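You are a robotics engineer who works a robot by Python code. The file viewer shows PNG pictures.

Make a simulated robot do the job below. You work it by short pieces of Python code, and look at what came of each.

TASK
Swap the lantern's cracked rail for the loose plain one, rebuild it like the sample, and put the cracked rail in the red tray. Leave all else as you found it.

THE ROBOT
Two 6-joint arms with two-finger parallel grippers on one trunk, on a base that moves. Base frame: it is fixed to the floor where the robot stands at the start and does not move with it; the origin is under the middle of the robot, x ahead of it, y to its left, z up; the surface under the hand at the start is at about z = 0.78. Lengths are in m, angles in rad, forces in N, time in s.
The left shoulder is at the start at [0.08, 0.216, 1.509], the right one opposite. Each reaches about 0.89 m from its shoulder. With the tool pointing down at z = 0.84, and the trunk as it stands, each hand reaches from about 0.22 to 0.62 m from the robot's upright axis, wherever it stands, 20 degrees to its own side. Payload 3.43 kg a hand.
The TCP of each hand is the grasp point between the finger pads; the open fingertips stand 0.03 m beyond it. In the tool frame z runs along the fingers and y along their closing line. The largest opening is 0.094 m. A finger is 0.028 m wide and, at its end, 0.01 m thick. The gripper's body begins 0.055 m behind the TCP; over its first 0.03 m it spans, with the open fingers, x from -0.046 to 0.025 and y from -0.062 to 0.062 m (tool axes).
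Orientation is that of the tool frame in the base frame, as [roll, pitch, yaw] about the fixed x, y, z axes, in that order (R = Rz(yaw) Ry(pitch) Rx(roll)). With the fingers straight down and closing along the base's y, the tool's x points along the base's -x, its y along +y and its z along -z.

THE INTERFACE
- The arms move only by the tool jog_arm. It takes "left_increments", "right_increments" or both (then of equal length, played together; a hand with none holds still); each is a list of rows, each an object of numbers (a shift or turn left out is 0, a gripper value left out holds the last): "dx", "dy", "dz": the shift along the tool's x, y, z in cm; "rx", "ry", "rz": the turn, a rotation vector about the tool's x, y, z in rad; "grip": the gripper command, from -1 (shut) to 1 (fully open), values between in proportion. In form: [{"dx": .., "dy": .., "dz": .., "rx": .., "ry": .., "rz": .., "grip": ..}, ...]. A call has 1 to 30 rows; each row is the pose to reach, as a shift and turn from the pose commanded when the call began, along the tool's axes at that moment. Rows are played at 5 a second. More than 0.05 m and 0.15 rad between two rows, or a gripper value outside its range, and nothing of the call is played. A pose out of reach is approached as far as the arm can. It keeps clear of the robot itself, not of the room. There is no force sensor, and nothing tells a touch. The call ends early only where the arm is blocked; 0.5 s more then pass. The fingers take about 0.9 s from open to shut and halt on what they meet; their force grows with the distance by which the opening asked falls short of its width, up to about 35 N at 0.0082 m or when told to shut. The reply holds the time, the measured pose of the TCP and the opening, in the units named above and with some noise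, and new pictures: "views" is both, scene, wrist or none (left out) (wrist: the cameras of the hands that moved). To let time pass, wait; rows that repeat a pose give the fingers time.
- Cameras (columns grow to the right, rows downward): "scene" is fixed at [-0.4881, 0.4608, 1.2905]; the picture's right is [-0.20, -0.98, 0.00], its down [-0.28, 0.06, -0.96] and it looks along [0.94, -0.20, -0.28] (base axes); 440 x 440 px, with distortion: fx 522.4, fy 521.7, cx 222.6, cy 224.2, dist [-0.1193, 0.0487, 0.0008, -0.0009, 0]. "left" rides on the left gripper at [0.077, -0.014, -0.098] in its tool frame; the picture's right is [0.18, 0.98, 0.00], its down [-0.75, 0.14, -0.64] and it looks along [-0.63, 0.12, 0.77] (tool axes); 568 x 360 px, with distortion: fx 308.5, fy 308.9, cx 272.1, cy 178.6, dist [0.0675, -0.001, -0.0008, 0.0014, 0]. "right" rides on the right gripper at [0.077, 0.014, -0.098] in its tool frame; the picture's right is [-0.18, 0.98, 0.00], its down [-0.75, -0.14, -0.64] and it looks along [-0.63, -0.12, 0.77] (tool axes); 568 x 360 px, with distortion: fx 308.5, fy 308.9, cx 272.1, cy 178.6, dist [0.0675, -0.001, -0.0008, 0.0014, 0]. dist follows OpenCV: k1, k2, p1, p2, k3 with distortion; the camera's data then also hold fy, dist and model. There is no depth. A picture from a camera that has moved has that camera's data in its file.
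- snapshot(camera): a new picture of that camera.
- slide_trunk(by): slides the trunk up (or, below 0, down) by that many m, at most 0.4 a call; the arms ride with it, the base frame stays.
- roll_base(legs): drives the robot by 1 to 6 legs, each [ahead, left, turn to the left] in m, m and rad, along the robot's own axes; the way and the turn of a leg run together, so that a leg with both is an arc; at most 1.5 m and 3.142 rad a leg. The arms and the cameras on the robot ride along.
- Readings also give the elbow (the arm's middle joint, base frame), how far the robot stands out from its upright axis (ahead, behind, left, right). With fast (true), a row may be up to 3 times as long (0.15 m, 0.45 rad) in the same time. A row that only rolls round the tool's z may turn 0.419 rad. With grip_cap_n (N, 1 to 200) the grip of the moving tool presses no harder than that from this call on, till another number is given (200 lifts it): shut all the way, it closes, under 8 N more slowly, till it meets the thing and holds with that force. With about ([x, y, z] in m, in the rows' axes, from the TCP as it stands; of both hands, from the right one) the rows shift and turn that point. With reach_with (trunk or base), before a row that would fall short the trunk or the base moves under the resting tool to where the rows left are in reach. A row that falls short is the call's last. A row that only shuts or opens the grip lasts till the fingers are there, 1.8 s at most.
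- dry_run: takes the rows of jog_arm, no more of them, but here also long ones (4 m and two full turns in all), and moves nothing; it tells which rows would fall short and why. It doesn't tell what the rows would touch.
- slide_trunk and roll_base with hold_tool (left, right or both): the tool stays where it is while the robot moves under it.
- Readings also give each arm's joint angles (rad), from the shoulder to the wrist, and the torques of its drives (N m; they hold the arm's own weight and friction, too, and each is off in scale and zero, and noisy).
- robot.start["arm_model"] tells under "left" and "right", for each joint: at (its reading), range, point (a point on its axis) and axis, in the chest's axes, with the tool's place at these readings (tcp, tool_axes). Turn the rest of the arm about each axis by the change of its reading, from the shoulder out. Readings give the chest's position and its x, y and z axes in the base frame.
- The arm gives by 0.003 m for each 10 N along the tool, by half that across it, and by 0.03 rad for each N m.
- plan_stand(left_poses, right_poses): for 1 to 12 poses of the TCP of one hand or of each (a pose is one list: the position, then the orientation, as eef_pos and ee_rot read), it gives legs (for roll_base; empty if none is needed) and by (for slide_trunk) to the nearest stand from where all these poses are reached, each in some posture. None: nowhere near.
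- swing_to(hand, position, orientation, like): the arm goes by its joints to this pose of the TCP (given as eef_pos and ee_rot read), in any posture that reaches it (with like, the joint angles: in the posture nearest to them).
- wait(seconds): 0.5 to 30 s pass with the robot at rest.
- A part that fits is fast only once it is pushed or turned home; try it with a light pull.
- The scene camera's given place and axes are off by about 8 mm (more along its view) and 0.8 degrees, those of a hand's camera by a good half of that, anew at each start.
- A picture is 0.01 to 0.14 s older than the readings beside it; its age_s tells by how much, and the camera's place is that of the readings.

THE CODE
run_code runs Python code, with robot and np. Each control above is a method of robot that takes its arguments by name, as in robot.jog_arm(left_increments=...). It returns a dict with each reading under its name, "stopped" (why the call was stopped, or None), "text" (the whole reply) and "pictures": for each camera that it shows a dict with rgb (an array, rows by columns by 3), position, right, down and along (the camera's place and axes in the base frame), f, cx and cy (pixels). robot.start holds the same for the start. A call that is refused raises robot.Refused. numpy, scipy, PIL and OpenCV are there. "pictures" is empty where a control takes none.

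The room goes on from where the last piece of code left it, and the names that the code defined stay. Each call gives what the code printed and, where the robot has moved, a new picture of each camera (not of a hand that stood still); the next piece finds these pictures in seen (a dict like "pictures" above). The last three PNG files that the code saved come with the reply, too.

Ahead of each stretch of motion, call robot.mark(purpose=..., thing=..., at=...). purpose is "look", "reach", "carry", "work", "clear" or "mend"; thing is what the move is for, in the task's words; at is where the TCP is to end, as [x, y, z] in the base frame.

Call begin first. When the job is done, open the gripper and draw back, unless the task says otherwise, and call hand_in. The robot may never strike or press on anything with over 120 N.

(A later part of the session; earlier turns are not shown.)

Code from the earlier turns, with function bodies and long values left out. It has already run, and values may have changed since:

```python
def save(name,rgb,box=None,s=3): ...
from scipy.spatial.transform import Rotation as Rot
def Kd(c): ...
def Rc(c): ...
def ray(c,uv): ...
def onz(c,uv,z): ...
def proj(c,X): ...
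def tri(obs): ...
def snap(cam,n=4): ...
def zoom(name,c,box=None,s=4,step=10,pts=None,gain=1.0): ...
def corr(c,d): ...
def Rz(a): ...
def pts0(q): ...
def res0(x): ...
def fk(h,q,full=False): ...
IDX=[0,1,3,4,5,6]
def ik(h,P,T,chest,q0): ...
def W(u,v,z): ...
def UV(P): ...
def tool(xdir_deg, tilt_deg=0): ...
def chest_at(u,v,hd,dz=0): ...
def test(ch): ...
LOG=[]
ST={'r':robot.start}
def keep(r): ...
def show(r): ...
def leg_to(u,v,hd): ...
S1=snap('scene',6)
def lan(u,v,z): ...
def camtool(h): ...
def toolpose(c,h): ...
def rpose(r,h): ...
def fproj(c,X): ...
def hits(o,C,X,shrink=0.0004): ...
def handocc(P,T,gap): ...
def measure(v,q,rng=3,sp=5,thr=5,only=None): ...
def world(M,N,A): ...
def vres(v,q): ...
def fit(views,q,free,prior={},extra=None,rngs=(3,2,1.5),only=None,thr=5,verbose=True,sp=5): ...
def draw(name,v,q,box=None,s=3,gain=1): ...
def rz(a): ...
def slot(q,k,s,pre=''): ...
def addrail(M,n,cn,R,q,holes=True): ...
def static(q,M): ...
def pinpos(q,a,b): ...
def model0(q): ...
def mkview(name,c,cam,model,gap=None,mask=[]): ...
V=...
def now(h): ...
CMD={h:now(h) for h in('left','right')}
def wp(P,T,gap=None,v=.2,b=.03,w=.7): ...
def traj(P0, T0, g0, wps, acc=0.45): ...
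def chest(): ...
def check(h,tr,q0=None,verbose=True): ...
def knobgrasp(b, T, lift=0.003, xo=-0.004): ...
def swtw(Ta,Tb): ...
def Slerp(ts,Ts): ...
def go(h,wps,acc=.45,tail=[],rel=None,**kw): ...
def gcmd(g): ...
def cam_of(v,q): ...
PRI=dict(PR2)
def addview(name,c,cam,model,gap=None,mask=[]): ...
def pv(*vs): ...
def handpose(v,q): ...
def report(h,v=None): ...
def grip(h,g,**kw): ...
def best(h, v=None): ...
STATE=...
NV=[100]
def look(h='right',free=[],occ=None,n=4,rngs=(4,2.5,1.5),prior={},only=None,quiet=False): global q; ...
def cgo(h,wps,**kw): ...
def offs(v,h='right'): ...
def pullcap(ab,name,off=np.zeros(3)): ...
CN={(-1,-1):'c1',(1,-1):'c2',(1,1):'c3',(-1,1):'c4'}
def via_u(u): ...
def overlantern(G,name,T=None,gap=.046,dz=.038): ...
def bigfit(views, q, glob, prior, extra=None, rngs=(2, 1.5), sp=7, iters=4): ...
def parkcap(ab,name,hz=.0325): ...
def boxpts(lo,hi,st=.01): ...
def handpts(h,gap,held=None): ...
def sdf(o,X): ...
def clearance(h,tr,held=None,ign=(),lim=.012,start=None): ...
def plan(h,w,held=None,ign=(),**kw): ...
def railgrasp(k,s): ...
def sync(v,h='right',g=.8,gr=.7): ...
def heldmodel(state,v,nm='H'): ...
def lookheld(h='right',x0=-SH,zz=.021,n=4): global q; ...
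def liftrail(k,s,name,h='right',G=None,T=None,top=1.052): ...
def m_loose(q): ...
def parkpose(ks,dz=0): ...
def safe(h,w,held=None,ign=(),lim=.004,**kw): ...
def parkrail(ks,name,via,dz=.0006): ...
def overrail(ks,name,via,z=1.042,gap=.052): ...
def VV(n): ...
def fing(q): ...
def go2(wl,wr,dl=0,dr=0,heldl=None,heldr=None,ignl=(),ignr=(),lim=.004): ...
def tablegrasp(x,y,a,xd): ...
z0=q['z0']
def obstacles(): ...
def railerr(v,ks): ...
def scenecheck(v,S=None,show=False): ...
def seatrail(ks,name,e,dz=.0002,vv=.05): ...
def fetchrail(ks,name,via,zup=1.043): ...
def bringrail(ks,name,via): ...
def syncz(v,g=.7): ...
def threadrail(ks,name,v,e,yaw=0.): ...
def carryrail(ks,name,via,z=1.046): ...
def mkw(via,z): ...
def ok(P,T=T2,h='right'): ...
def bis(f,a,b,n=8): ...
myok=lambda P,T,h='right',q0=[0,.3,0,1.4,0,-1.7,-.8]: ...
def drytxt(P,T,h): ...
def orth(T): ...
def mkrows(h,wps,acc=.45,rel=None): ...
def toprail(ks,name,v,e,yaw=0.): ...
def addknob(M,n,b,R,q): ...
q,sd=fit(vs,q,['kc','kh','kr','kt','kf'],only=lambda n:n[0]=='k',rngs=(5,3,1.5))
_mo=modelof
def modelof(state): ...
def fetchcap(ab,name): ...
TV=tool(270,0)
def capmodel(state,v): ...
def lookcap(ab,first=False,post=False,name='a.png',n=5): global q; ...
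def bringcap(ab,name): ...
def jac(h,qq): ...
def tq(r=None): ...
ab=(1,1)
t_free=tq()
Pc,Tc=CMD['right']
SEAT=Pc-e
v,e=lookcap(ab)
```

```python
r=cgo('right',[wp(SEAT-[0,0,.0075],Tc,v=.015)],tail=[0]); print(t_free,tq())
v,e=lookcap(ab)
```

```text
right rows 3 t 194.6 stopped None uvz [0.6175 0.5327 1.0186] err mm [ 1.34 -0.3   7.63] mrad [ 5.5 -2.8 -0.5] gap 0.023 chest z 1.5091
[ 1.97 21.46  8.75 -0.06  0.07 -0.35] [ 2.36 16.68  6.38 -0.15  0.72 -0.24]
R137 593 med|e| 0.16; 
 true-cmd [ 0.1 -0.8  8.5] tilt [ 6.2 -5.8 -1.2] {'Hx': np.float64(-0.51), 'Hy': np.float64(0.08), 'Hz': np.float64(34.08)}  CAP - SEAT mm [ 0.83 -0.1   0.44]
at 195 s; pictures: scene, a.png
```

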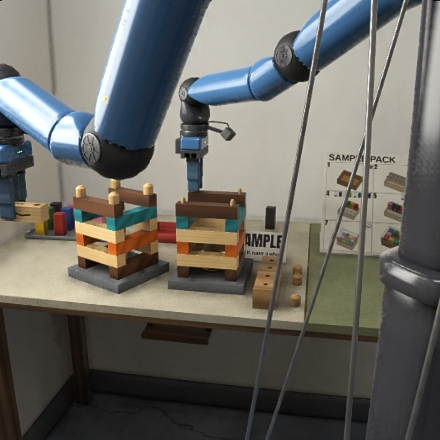

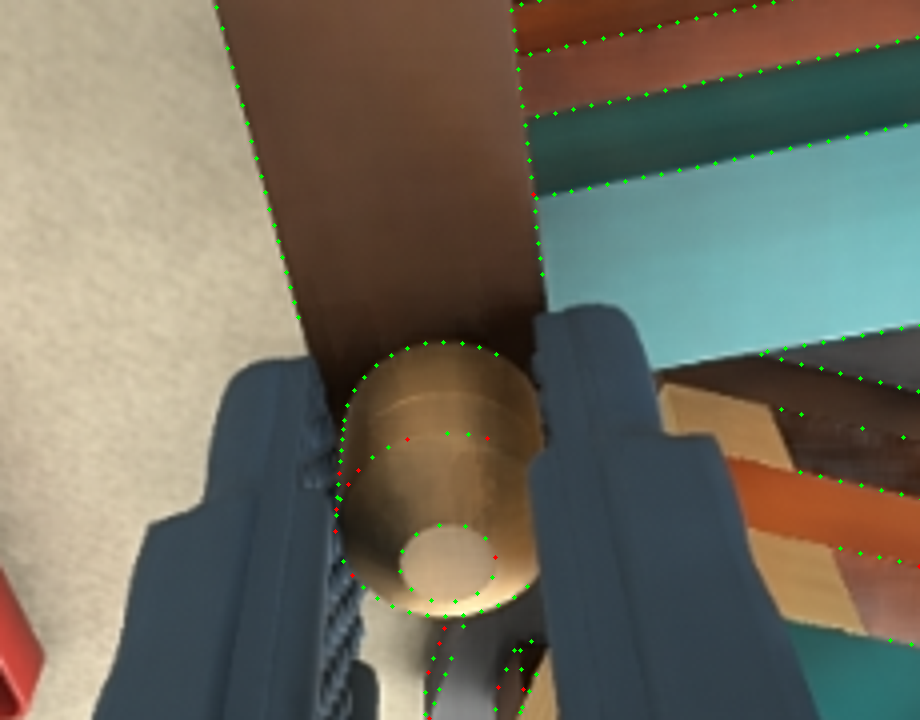

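```python
r=cgo('right',[wp(SEAT-[0,0,.0005],Tc,v=.03)]); print(tq())
r=cgo('right',[wp(SEAT+[0,0,.007],Tc,v=.012)],grip_cap_n=1.5); print(tq())
v,e=lookcap(ab)
```

```text
right rows 2 t 195.2 stopped None uvz [0.6175 0.5325 1.0186] err mm [ 1.34 -0.48  0.7 ] mrad [ 5.  -3.1 -0.9] gap 0.023 chest z 1.5076
[ 1.58 21.58  8.32 -0.28  0.12 -0.17]
right rows 4 t 196.3 stopped None uvz [0.6179 0.5328 1.026 ] err mm [ 1.78 -0.12  0.59] mrad [ 0.1 -1.1 -2.5] gap 0.0237 chest z 1.5078
[ 1.82 23.96 10.23 -0.15  0.1  -0.24]
R138 597 med|e| 0.19; 
 true-cmd [ 0.5 -1.   0.6] tilt [ 2.6 -3.8 -2.4] {'Hx': np.float64(3.01), 'Hy': np.float64(0.64), 'Hz': np.float64(32.93)}  CAP - SEAT mm [ 0.55 -3.88  8.21]
at 196 s; pictures: scene, right, a.png
```

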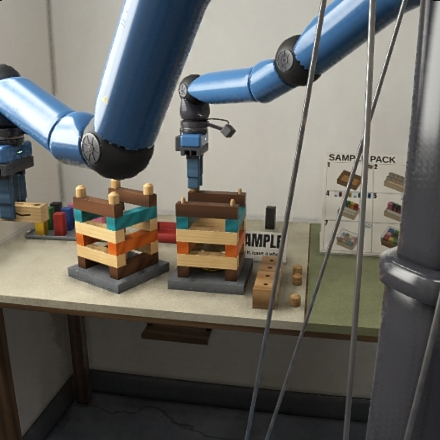

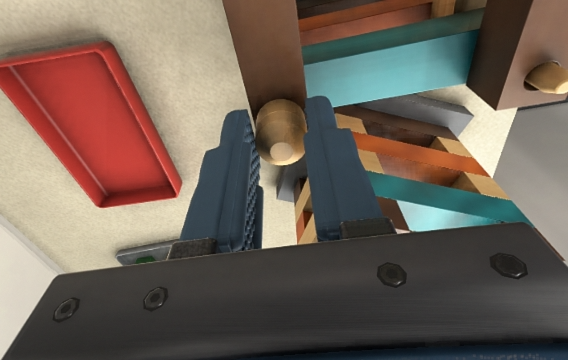

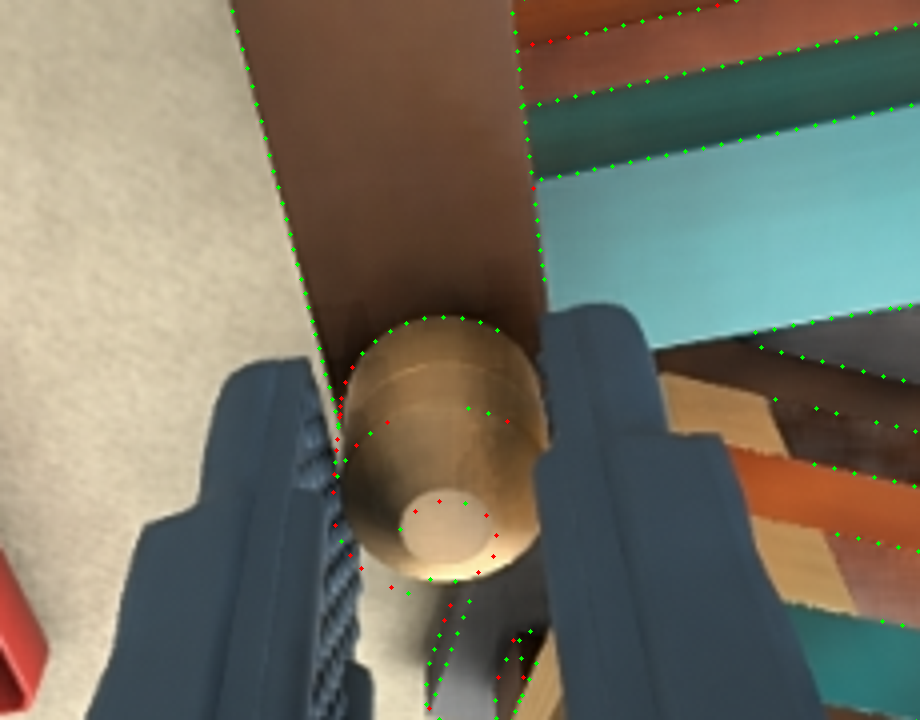

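```python
q.update(Hx=-.0005,Hy=.0001,Hz=.0412); v,e=lookcap(ab)
zoom('b.png',snap('scene',6),(165,160,255,230),10)
```

```text
R139 614 med|e| 0.19; 
 true-cmd [ 0.4 -1.   0.6] tilt [ 2.6 -3.7 -2.4] {'Hx': np.float64(-0.58), 'Hy': np.float64(0.16), 'Hz': np.float64(40.81)}  CAP - SEAT mm [ 1.06 -0.27  0.32]
at 196 s; pictures: a.png, b.png
```

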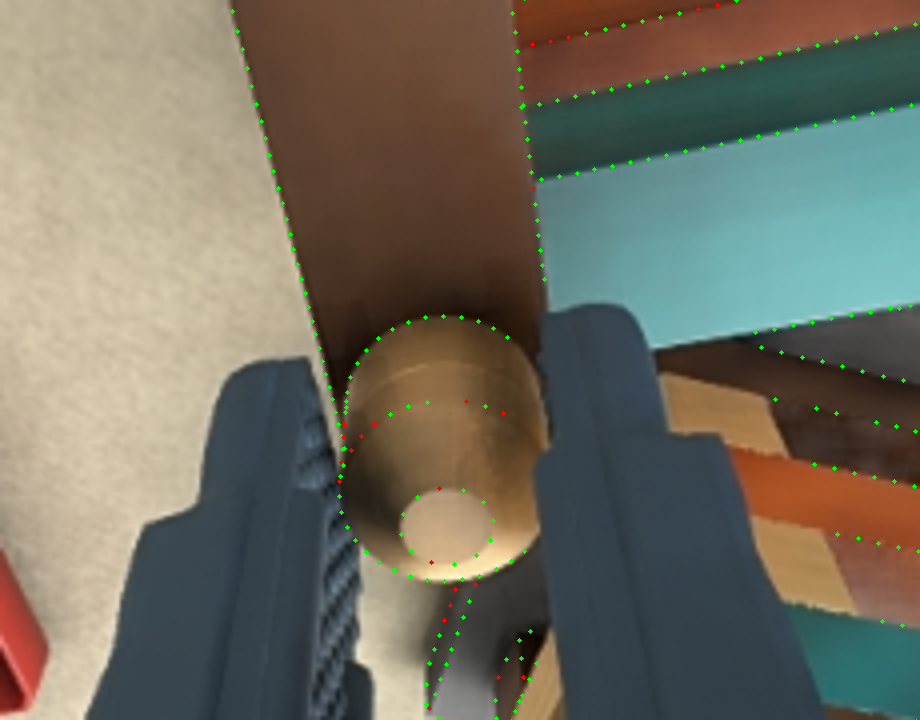

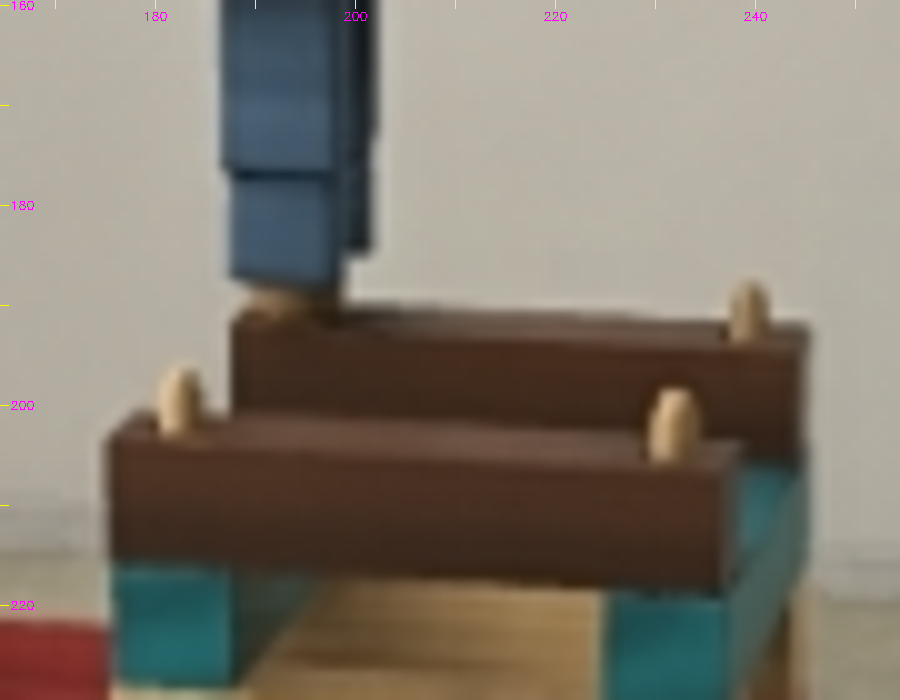

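```python
def letgo(ab,name):
    robot.mark(purpose='clear',thing=name,at=[float(a) for a in CMD['right'][0]+[0,0,.03]]); grip('right',.042,grip_cap_n=200); STATE['caps'][ab]=('on',None)
    k='k%+d%+d'%ab; q[k+'du']=0.; q[k+'dv']=0.
letgo((1,1),'cap of the far left post')
v=fetchcap((-1,1),'cap of the near left post')
s=snap('scene',8); d=dict(s); d['rgb']=np.vstack([S1['rgb'][172:212,170:252],s['rgb'][172:212,170:252]]); zoom('b.png',d,None,12)
print(np.round(S1['rgb'][177:184,192:197,2].mean(1)),np.round(s['rgb'][177:184,192:197,2].mean(1)))
v,e=bringcap((-1,1),'cap of the near left post')
```

```text
right gap 0.0416 t 197.1 None
 close: {('tips', 'k+1+1'): (0.009, 0.0)}
right rows 16 t 201.0 stopped None uvz [0.4391 0.2649 0.8477] err mm [-0.92 -1.38 -1.46] mrad [ 6.2 -1.6 -0.2] gap 0.0438 chest z 1.5088
R140 275 med|e| 0.19; 
 view dev [-1.8 -0.6  1.3 -0.   0.8  1. ] true-cmd mm [-1.3 -0.6 -0.5] mrad [ 4.8 -2.8  1.1] {'c1x': (np.float64(0.6759), np.float64(0.0002)), 'c1y': (np.float64(0.0101), np.float64(0.0001)), 'c2x': (np.float64(0.6192), np.float64(0.0001)), 'c2y': (np.float64(0.0317), np.float64(0.0001)), 'c4x': (np.float64(0.5085), np.float64(0.0001)), 'c4y': (np.float64(0.0767), np.float64(0.0001))}
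[167. 165. 159. 141. 117. 108. 101.] [168. 165. 158. 151. 136. 127. 119.]
right rows 4 t 202.2 stopped None uvz [0.4398 0.2648 0.8134] err mm [-0.26 -1.4  -0.76] mrad [ 7.4 -2.8 -1.5] gap 0.0438 chest z 1.5088
right gap 0.0228 t 203.5 None
 close: {}
right rows 15 t 206.9 stopped None uvz [0.5019 0.5333 1.0544] err mm [-0.29  0.05 -0.56] mrad [ 2.8 -1.5 -1.3] gap 0.0228 chest z 1.5088
R141 530 med|e| 0.29; 
 true-cmd [-0.1 -0.7 -0.5] tilt [ 2.9 -3.7  1.9] {'Hx': np.float64(-0.03), 'Hy': np.float64(0.1), 'Hz': np.float64(33.84), 'k-1+1du': np.float64(-0.26), 'k-1+1dv': np.float64(0.02)}  CAP - SEAT mm [ 0.16 -0.55 35.8 ]
at 207 s; pictures: scene, right, b.png, a.png
```

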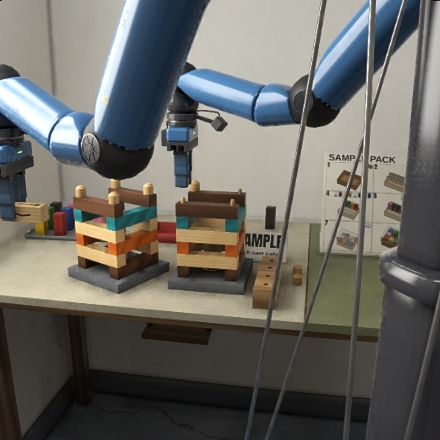

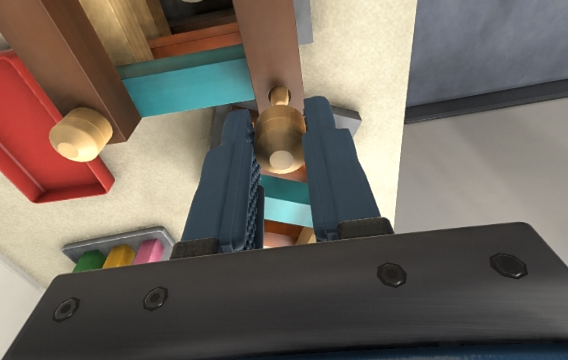

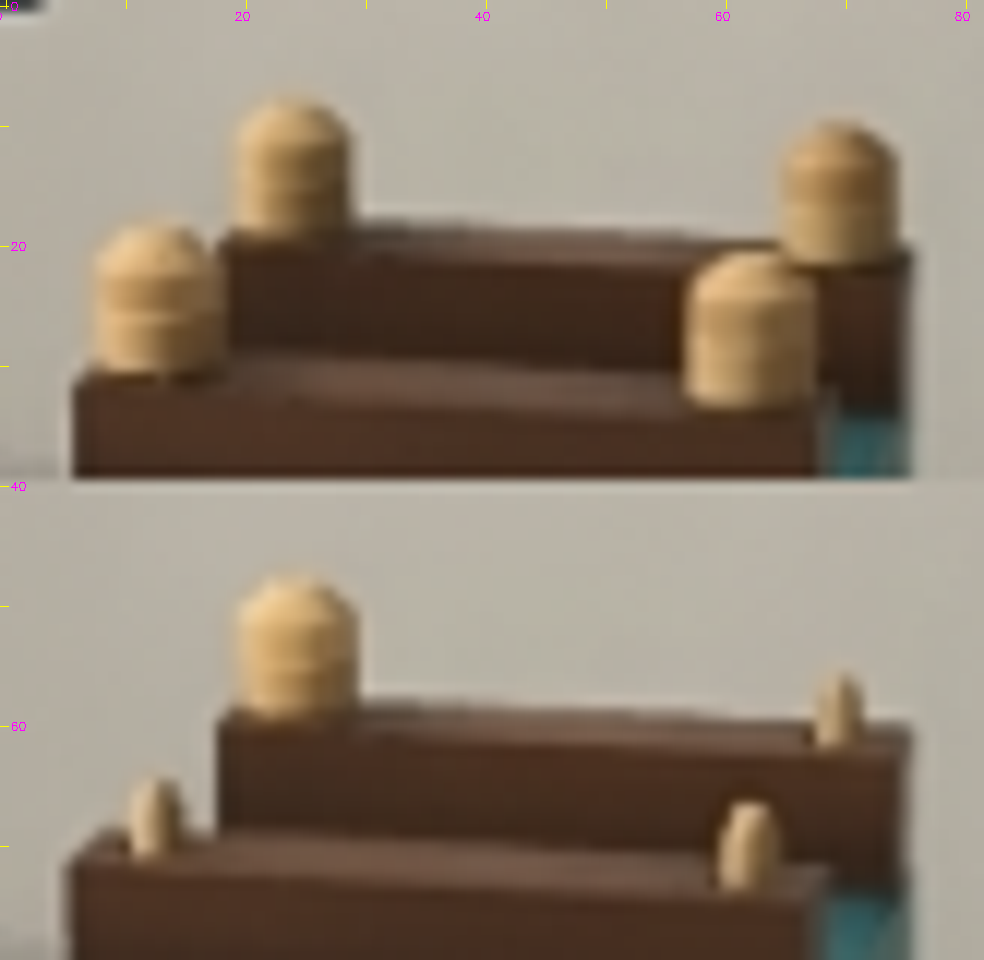

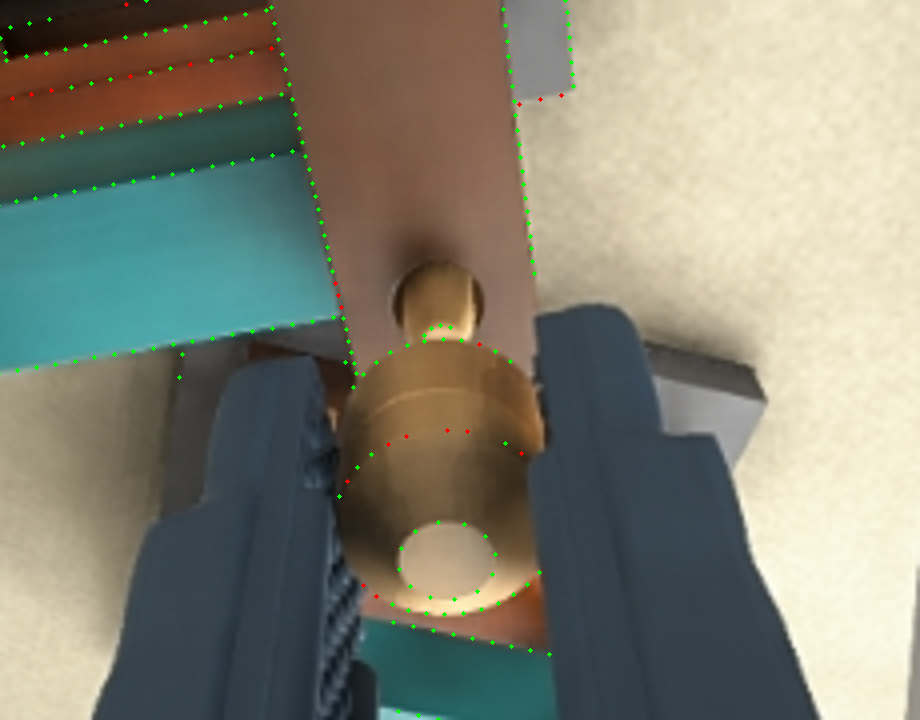

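```python
def presscap(ab,name,e):
    t_free=tq(); Pc,Tc=CMD['right']; SEAT=Pc-e*[.9,.9,1]
    robot.mark(purpose='work',thing=name,at=[float(a) for a in SEAT])
    r=cgo('right',[wp(SEAT+[0,0,.024],Tc,v=.04,b=.003),wp(SEAT-[0,0,.0075],Tc,v=.022)],tail=[0]); print(t_free,tq())
    v,e=lookcap(ab,name='b.png'); assert not r['stopped'] and abs(e[2])<.001,'not home'
    cgo('right',[wp(SEAT-[0,0,.0005],Tc,v=.03)]); t1=tq()
    cgo('right',[wp(SEAT+[0,0,.007],Tc,v=.012)],grip_cap_n=1.5); print(t1,tq())
    q['Hz']+=.0065; v,e=lookcap(ab,name='c.png'); return v,e
v,e=presscap((-1,1),'cap of the near left post',e)
```

```text
right rows 11 t 209.2 stopped None uvz [0.5035 0.5348 1.0179] err mm [1.43 1.06 6.17] mrad [ 6.5 -4.5 -0.1] gap 0.0228 chest z 1.5081
[ 2.36 19.29  9.59 -0.06  0.1  -0.28] [ 2.02 13.36  5.5  -0.17  0.31 -0.27]
R142 517 med|e| 0.34; 
 true-cmd [0.9 0.5 6.8] tilt [ 7.2 -5.9  2.8] {'Hx': np.float64(0.6), 'Hy': np.float64(0.13), 'Hz': np.float64(32.95)}  CAP - SEAT mm [1.05 0.61 0.65]
right rows 2 t 210.1 stopped None uvz [0.5032 0.5345 1.018 ] err mm [ 1.2   0.77 -0.7 ] mrad [ 4.6 -2.9 -1.6] gap 0.0228 chest z 1.5082
right rows 4 t 211.1 stopped None uvz [0.503  0.5347 1.0256] err mm [ 0.97  1.   -0.56] mrad [ 4.1 -1.8 -1.5] gap 0.0234 chest z 1.5074
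[ 2.36 20.25  8.65 -0.15  0.19 -0.22] [ 1.62 19.16  8.29 -0.18  0.15 -0.25]
R143 525 med|e| 0.29; 
 true-cmd [ 1.1 -0.4  0.6] tilt [ 4.6 -3.6  2.5] {'Hx': np.float64(0.71), 'Hy': np.float64(0.16), 'Hz': np.float64(37.69)}  CAP - SEAT mm [ 1.22 -0.5   4.25]
at 211 s; pictures: scene, right, b.png, c.png
```

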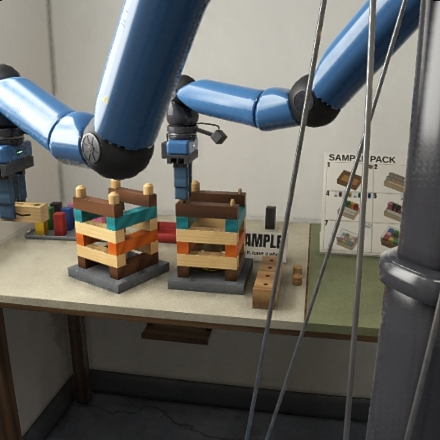

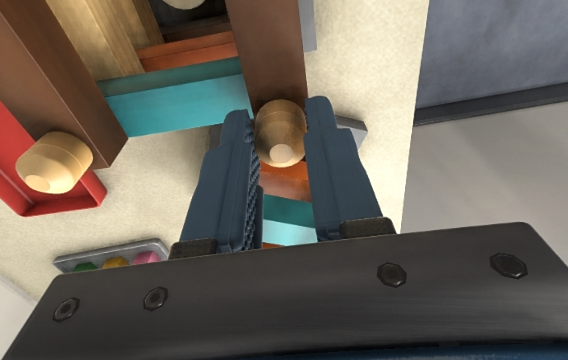

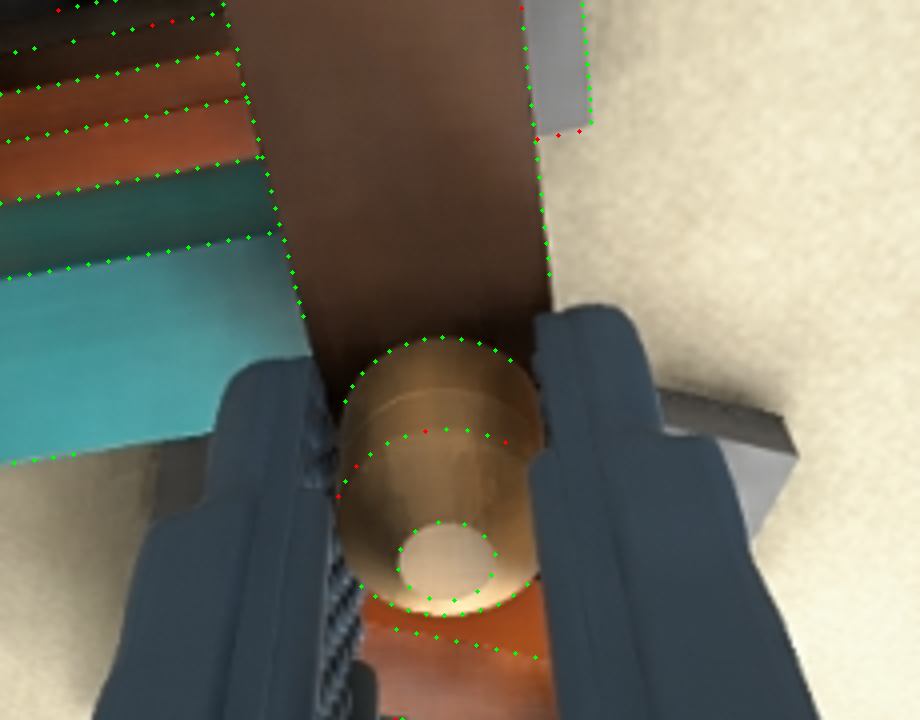

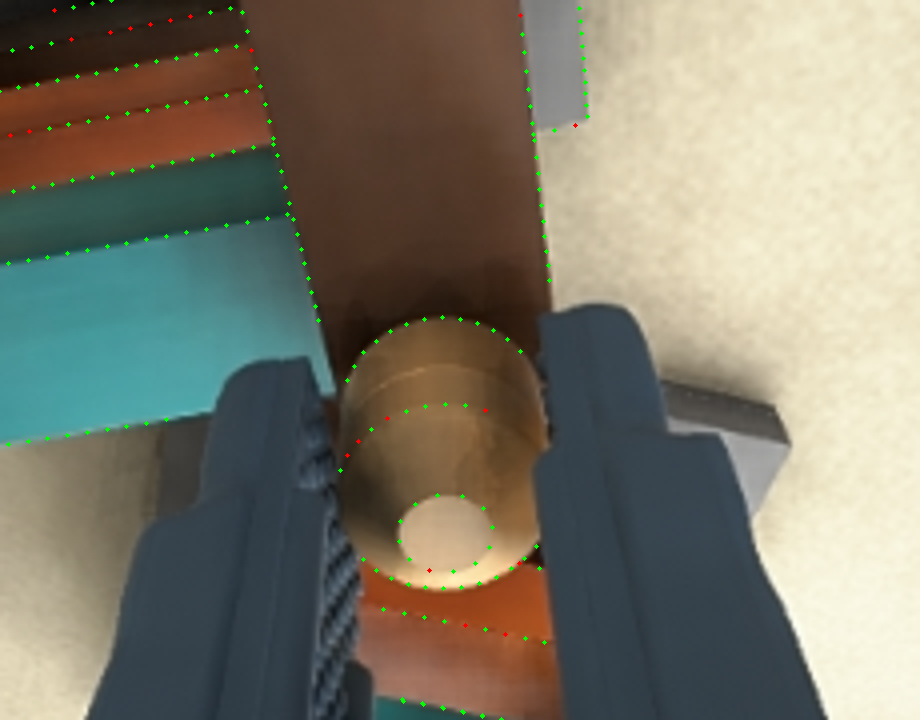

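```python
ab=(-1,1); name='cap of the near left post'
Pc,Tc=CMD['right']; U=Pc-e*[.7,.7,1]+[0,0,.034]
robot.mark(purpose='mend',thing=name,at=[float(a) for a in U])
grip('right',0,grip_cap_n=200)
r=cgo('right',[wp(U,Tc,v=.05)]); v,e=lookcap(ab,post=True); zoom('b.png',snap('scene',6),(165,160,255,230),10)
```

```text
right gap 0.0229 t 211.9 None
right rows 4 t 213.1 stopped None uvz [0.5005 0.5337 1.0562] err mm [-0.66 -0.36  0.27] mrad [ 2.8 -0.7  0.7] gap 0.0231 chest z 1.5073
R144 531 med|e| 0.31; 
 true-cmd [ 0.2 -0.2  0.5] tilt [ 3.2 -2.8  3.5] {'Hx': np.float64(0.37), 'Hy': np.float64(0.15), 'Hz': np.float64(38.12), 'k-1+1du': np.float64(0.08), 'k-1+1dv': np.float64(0.99)}  CAP - SEAT mm [-0.92 -0.56 33.41]
at 213 s; pictures: scene, right, a.png, b.png
```

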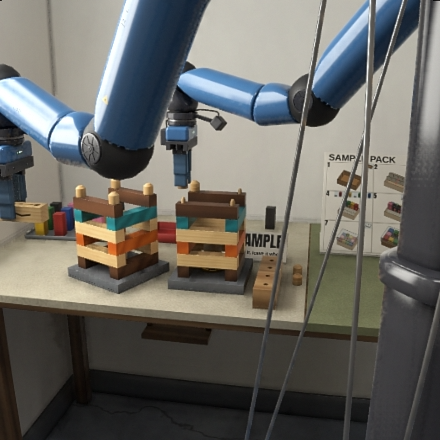

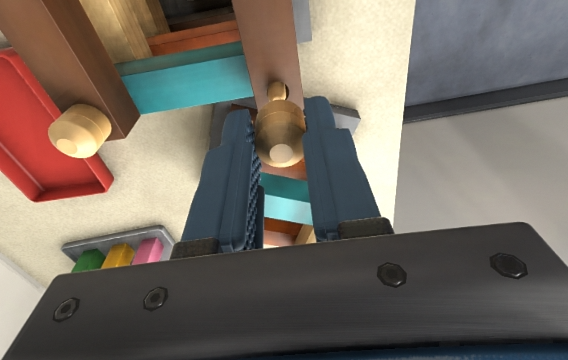

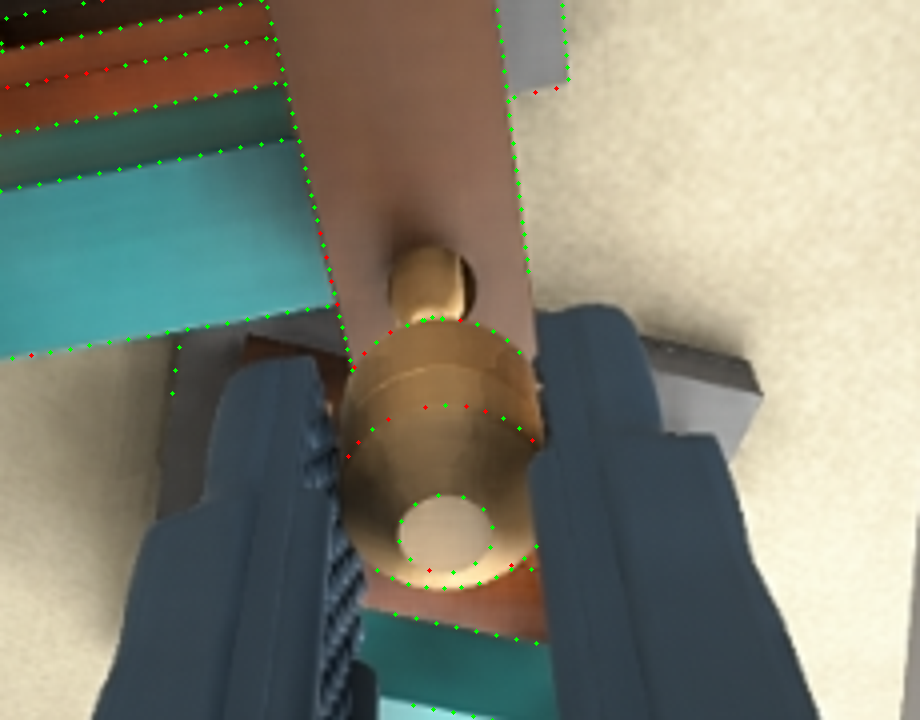

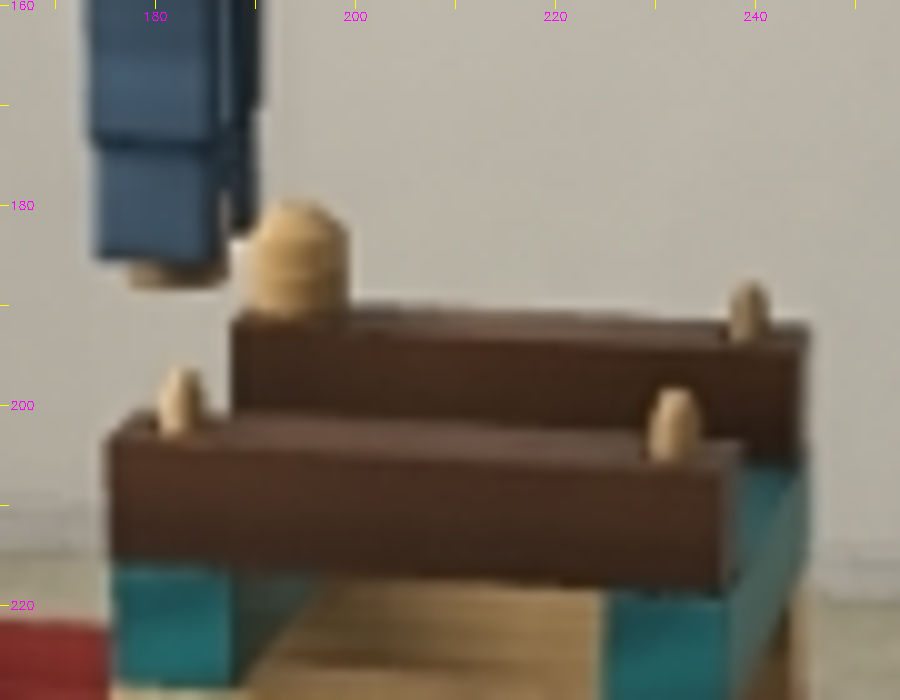

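```python
_mo2=modelof
def modelof(state):
    base=_mo2(state)
    def m(q):
        M=base(q)
        for n in list(M):
            if n.startswith('postk') and len(n)==9:
                f=M[n][1]+[0,0,.085]
                for i in range(3): M[n+'x%d'%i]=('cyl',f+[0,0,.0015+.002*i],np.eye(3),(q['pr'],q['pr'],.0008))
                for i in range(3): M[n+'b%d'%i]=('hole',f+[0,0,.0068],rz(i*np.pi/18),(q['pr'],q['pr'],0))
        return M
    return m
import copy
st=copy.deepcopy(STATE)
RK=['r%d%+d'%(k,s)+a for k in(4,5,6) for s in(-1,1) for a in('du','dv','da')]
for n in('R141','R144'):
    vv=VV(n) if any(a['name']==n for a in V) else None
print([a['name'] for a in V][-5:])
zoom('a.png',v['c'],(255,70,305,115),20,step=5,gain=1.3)
qq=dict(q); qq.update({k:0. for k in RK}); qq['k-1+1du']=.0008; qq['k-1+1dv']=0.
v['model']=capmodel(STATE,v); pr={k:(0,.0007 if k[-1]!='a' else .008) for k in RK}; pr.update({'k-1+1du':(0,.001),'k-1+1dv':(0,.0005)})
qq,sd=fit([v],qq,pv(v)+RK+['k-1+1du','k-1+1dv'],{**PRI,**pr},rngs=(2.5,1.5),sp=4); print({k:round(qq[k]*1000,2) for k in pv(v)+RK+['k-1+1du','k-1+1dv']})
draw('b.png',v,qq,(255,70,305,115),20,1.3)
Sx=snap('scene',8); s=mkview('Sx',Sx,'scene',modelof(STATE),mask=[[(280,200),(300,200),(272,330),(262,330)],[(60,100),(155,100),(150,182),(70,182)],[(170,140),(192,140),(192,190),(170,190)]])
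q1,_=fit([s],q,['scene0','scene1'],only=lambda n:n[0]=='s' or n=='block',sp=3); q1,sd=fit([s],q1,['x','y','yaw'],only=lambda n:n=='base' or n[:2] in('r1','r2','r3'),sp=3); print('lantern moved',UV([q1['x']-q['x'],q1['y']-q['y'],0])*1000,q1['yaw']-q['yaw'],sd)
```

```text
['R123', 'R126', 'R131', 'R134', 'R140']
R144 706 med|e| 0.25; 
{'R144_0': np.float64(-3.65), 'R144_1': np.float64(-3.09), 'R144_2': np.float64(-1.91), 'R144_3': np.float64(0.79), 'R144_4': np.float64(1.0), 'R144_5': np.float64(-0.05), 'r4-1du': np.float64(0.0), 'r4-1dv': np.float64(-0.0), 'r4-1da': np.float64(0.0), 'r4+1du': np.float64(-0.85), 'r4+1dv': np.float64(0.01), 'r4+1da': np.float64(-13.23), 'r5-1du': np.float64(-0.0), 'r5-1dv': np.float64(0.0), 'r5-1da': np.float64(-0.0), 'r5+1du': np.float64(0.0), 'r5+1dv': np.float64(0.52), 'r5+1da': np.float64(-5.54), 'r6-1du': np.float64(-0.57), 'r6-1dv': np.float64(0.0), 'r6-1da': np.float64(0.71), 'r6+1du': np.float64(-0.47), 'r6+1dv': np.float64(0.62), 'r6+1da': np.float64(3.24), 'k-1+1du': np.float64(-0.03), 'k-1+1dv': np.float64(-0.17)}
Sx 591 med|e| 0.17; 
Sx 256 med|e| 0.21; 
lantern moved [-0.3654 -0.0189  0.    ] 0.005116305902398477 {'x': np.float64(0.00023908120077322477), 'y': np.float64(0.0001414698369797165), 'yaw': np.float64(0.0020718104533366285)}
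at 213 s; pictures: a.png, b.png
```

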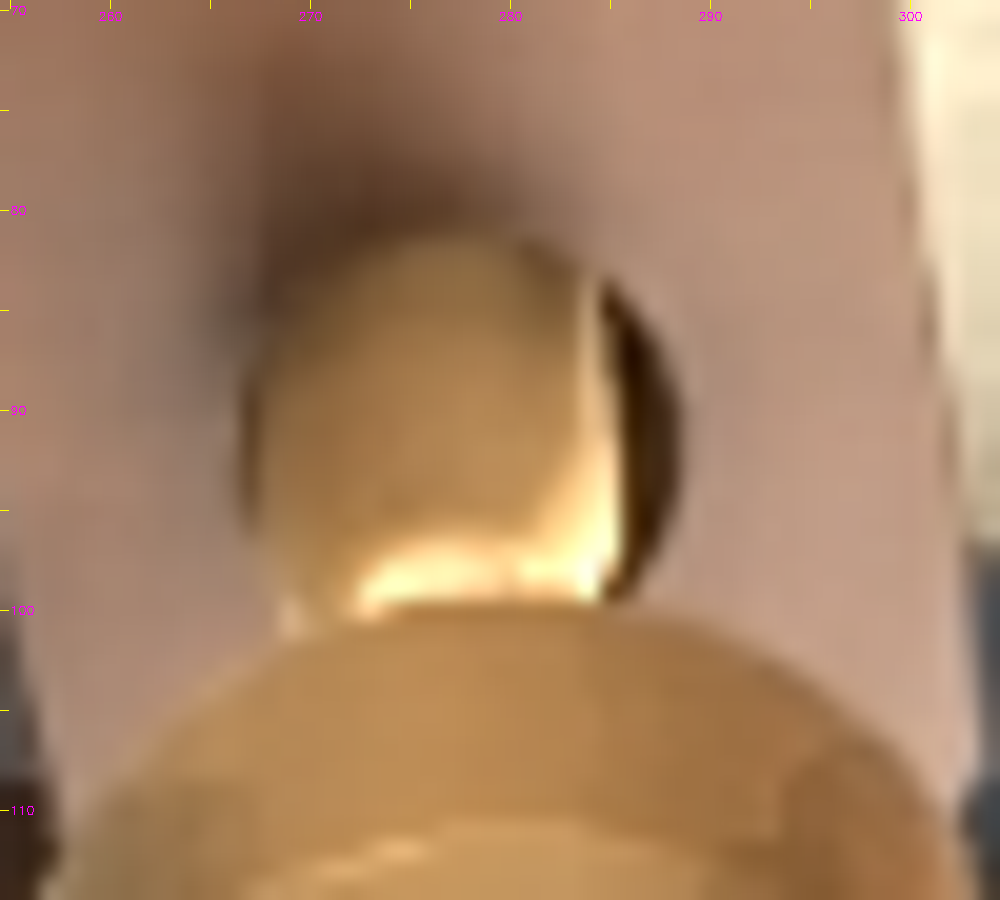

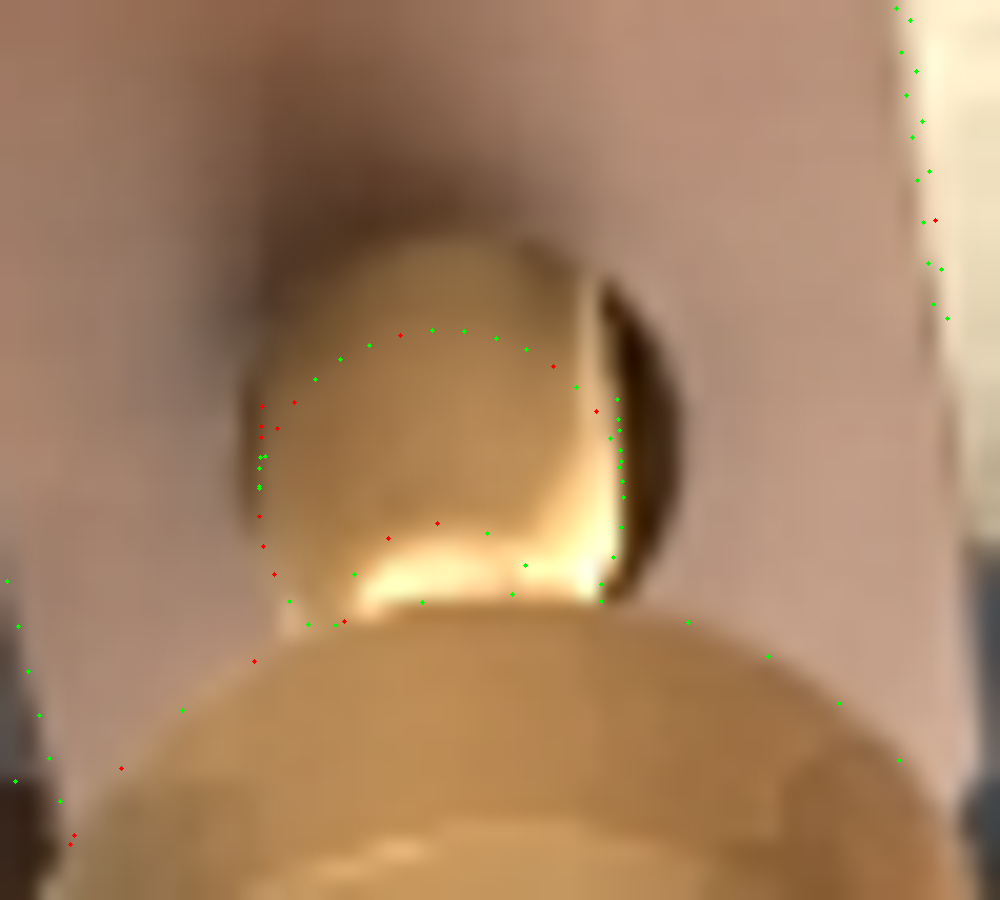

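```python
q=qq
def lookcap(ab,first=False,post=False,name='a.png',n=5):
    global q
    NV[0]+=1; c=snap('right',n); v=addview('R'+str(NV[0]),c,'right',None,ST['r']['right_finger_gap']); v['model']=capmodel(STATE,v)
    if first: q.update(Hx=0,Hy=.0002,Hz=.0342)
    fr=['Hx','Hy','Hz']; pr={k:(q[k],.002) for k in fr}; k='k%+d%+d'%ab
    if post:
        q[k+'du']=0.; q[k+'dv']=0.; fr+=[k+'du',k+'dv']; pr.update({k+'du':(0,.0004),k+'dv':(0,.0002)})
    q,sd=fit([v],q,pv(v)+fr,{**PRI,**pr},rngs=(6,4,2.5),verbose=False)
    pr.update({a:(q[a],.0004 if a[-1]!='a' else .004) for a in RK})
    q,sd=fit([v],q,pv(v)+fr+RK,{**PRI,**pr},rngs=(2,1.5),sp=4)
    P,T=handpose(v,q); b=P+T@np.array([q['Hx'],q['Hy'],q['Hz']]); f=pinpos(q,*ab)+W(q.get(k+'du',0),q.get(k+'dv',0),0); e=b-f
    print(' true-cmd',np.round(UV(offs(v))*1000,1),'tilt',np.round(UV(Rot.from_matrix(T@TV.T).as_rotvec())*1000,1),{a:round(float(q[a])*1000,2) for a in fr},' CAP - SEAT mm',np.round(UV(e)*1000,2))
    draw(name,v,q,(170,20,400,200),4); return v,e
v,e=lookcap(ab,post=True)
t_free=tq(); Pc,Tc=CMD['right']; SEAT=Pc-e-W(.0005,.0004,0); print(UV(SEAT-Pc))
robot.mark(purpose='work',thing=name,at=[float(a) for a in SEAT])
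r=cgo('right',[wp(SEAT+[0,0,.024],Tc,v=.04,b=.003),wp(SEAT-[0,0,.011],Tc,v=.022)],tail=[0]); print(t_free,tq())
v,e=lookcap(ab,name='b.png')
```

```text
R145 705 med|e| 0.24; 
 true-cmd [-0.3  0.9  0.2] tilt [ 0.6 -4.9 -1.4] {'Hx': 0.33, 'Hy': 0.12, 'Hz': 38.17, 'k-1+1du': 0.01, 'k-1+1dv': -0.12}  CAP - SEAT mm [-1.23  1.55 33.08]
[ 0.0007 -0.002  -0.0331]
right rows 11 t 215.5 stopped None uvz [0.502  0.532  1.0201] err mm [ 0.05 -0.15  8.23] mrad [ 9.4 -4.7 -1.8] gap 0.0231 chest z 1.5073
[ 1.64 20.44  8.31 -0.15  0.17 -0.11] [ 1.56 10.52  3.79 -0.07  0.03 -0.27]
R146 648 med|e| 0.25; 
 true-cmd [-0.2  1.   8.5] tilt [ 7.3 -8.2 -1.6] {'Hx': 0.63, 'Hy': 0.11, 'Hz': 35.84}  CAP - SEAT mm [-0.26 -0.33 -0.33]
at 215 s; pictures: scene, right, a.png, b.png
```

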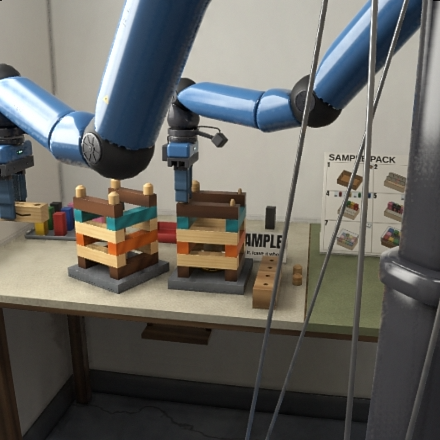

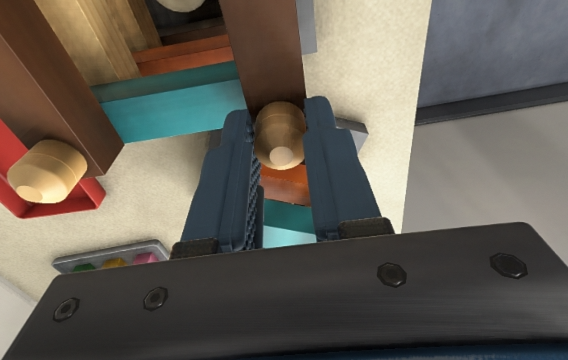

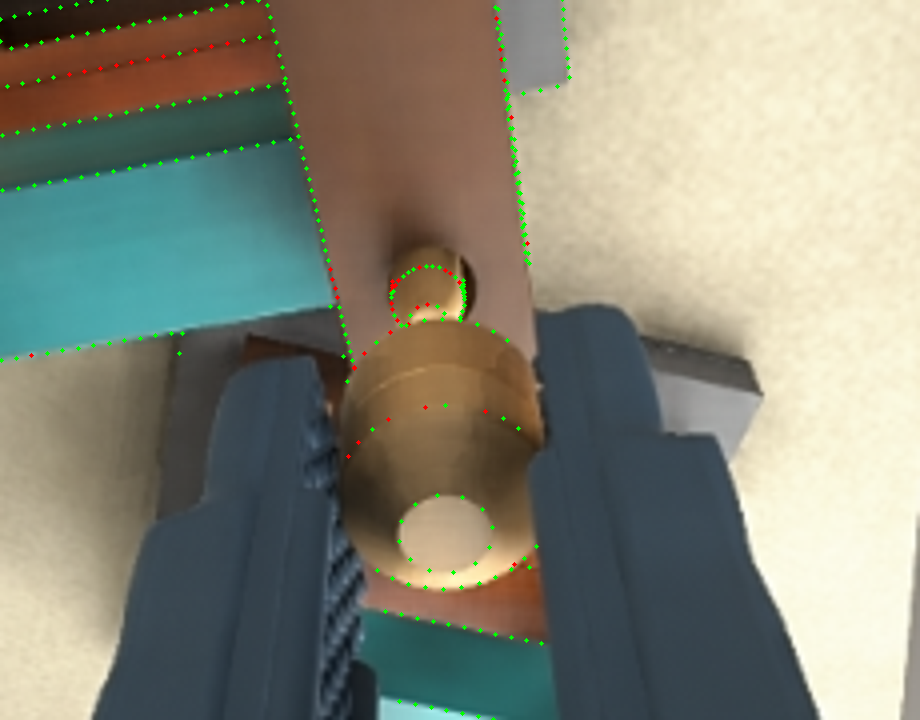

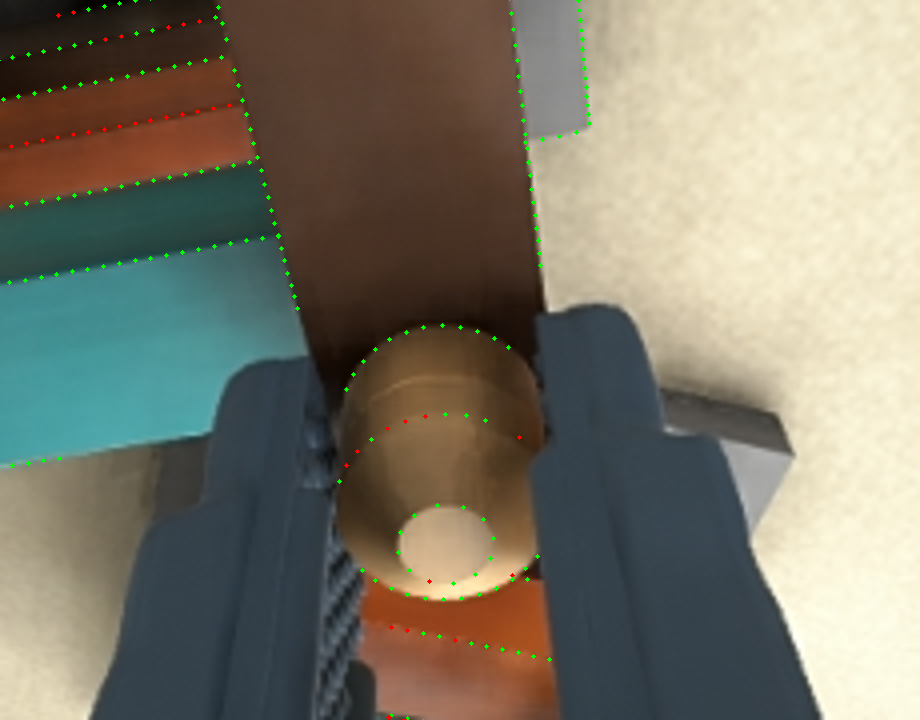

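```python
def pulltest(ab,v,off0=0.):
    Pc,Tc=CMD['right']; N=Pc+[0,0,offs(v)[2]-off0]
    cgo('right',[wp(N-[0,0,.0007],Tc,v=.03)]); t1=tq()
    cgo('right',[wp(N+[0,0,.006],Tc,v=.012)],grip_cap_n=1.5); print(t1,tq())
    q['Hz']+=.005; v,e=lookcap(ab,name='c.png'); return v,e
v,e=pulltest(ab,v,.0002)
```

```text
right rows 2 t 216.1 stopped None uvz [0.5038 0.5331 1.0186] err mm [ 1.89  0.99 -0.93] mrad [ 3.8  0.9 -1. ] gap 0.0231 chest z 1.5077
right rows 3 t 217.3 stopped None uvz [0.5024 0.5314 1.0264] err mm [ 0.48 -0.67  0.16] mrad [ 0.8 -0.5 -0.1] gap 0.0234 chest z 1.508
[ 1.47 18.53  7.48 -0.16 -0.09 -0.14] [ 1.57 19.04  8.56 -0.11  0.25 -0.14]
R147 643 med|e| 0.23; 
 true-cmd [0.4 0.1 0.6] tilt [ 0.2 -1.2 -1.5] {'Hx': 0.41, 'Hy': 0.15, 'Hz': 40.83}  CAP - SEAT mm [ 0.05 -1.25  1.09]
at 217 s; pictures: scene, right, c.png
```

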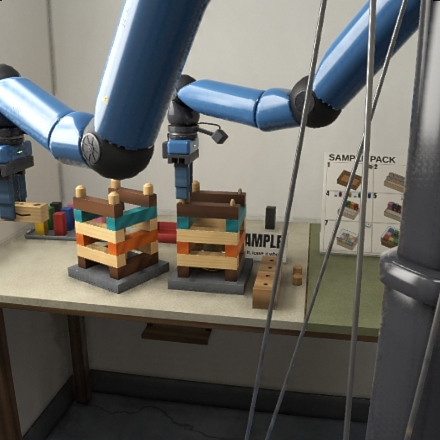

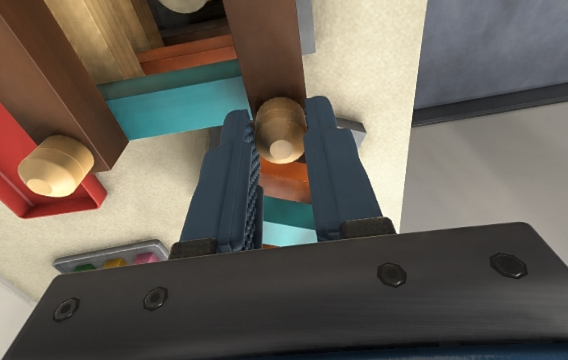

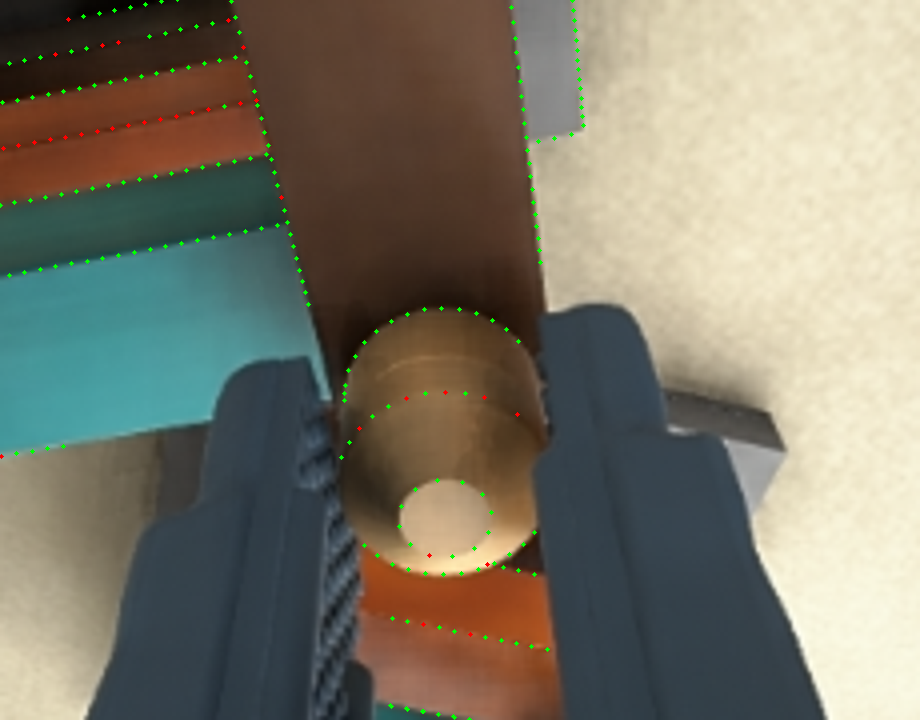

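```python
Sx=snap('scene',16); d=dict(Sx); d['rgb']=np.hstack([S1['rgb'][184:212,170:200],Sx['rgb'][184:212,170:200]]); zoom('a.png',d,None,22,gain=1.3)
print(np.round(S1['rgb'][198:208,181:185,0].mean(1))); print(np.round(Sx['rgb'][198:208,181:185,0].mean(1)))
# rail's top front edge for reference
print(np.round(S1['rgb'][200:209,195:215,0].mean(1))); print(np.round(Sx['rgb'][200:209,195:215,0].mean(1)))
for r_ in LOG[-8:]:
    Pf,Tf=fk('right',r_['right_joint angles']); A=np.array(r_['chest axes']).T; print(r_['t'],UV(r_['right_eef_pos']),UV(A@Pf+r_['chest position']),r_['right_finger_gap'])
```

```text
[169. 145. 142. 142. 140.  82.  80.  77.  78.  77.]
[ 55.  71.  95. 103.  97.  82.  75.  69.  73.  73.]
[ 56.  60.  88. 104. 104.  94.  76.  75.  75.]
[57. 60. 81. 92. 92. 83. 67. 67. 67.]
209.2 [0.5023 0.5354 1.0181] [0.5033 0.5348 1.0178] 0.0228
210.1 [0.5025 0.5342 1.018 ] [0.5018 0.5338 1.018 ] 0.0228
211.1 [0.5033 0.5332 1.027 ] [0.5035 0.5329 1.0265] 0.0234
211.9 [0.5029 0.5327 1.027 ] [0.5032 0.5321 1.0261] 0.0229
213.1 [0.5006 0.5339 1.0566] [0.5011 0.5329 1.0556] 0.0231
215.5 [0.503  0.5321 1.0203] [0.5026 0.5333 1.0193] 0.0231
216.1 [0.5034 0.5329 1.0193] [0.5032 0.5325 1.0198] 0.0231
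217.3 [0.5037 0.531  1.0262] [0.5028 0.5318 1.0263] 0.0234
at 217 s; pictures: a.png
```

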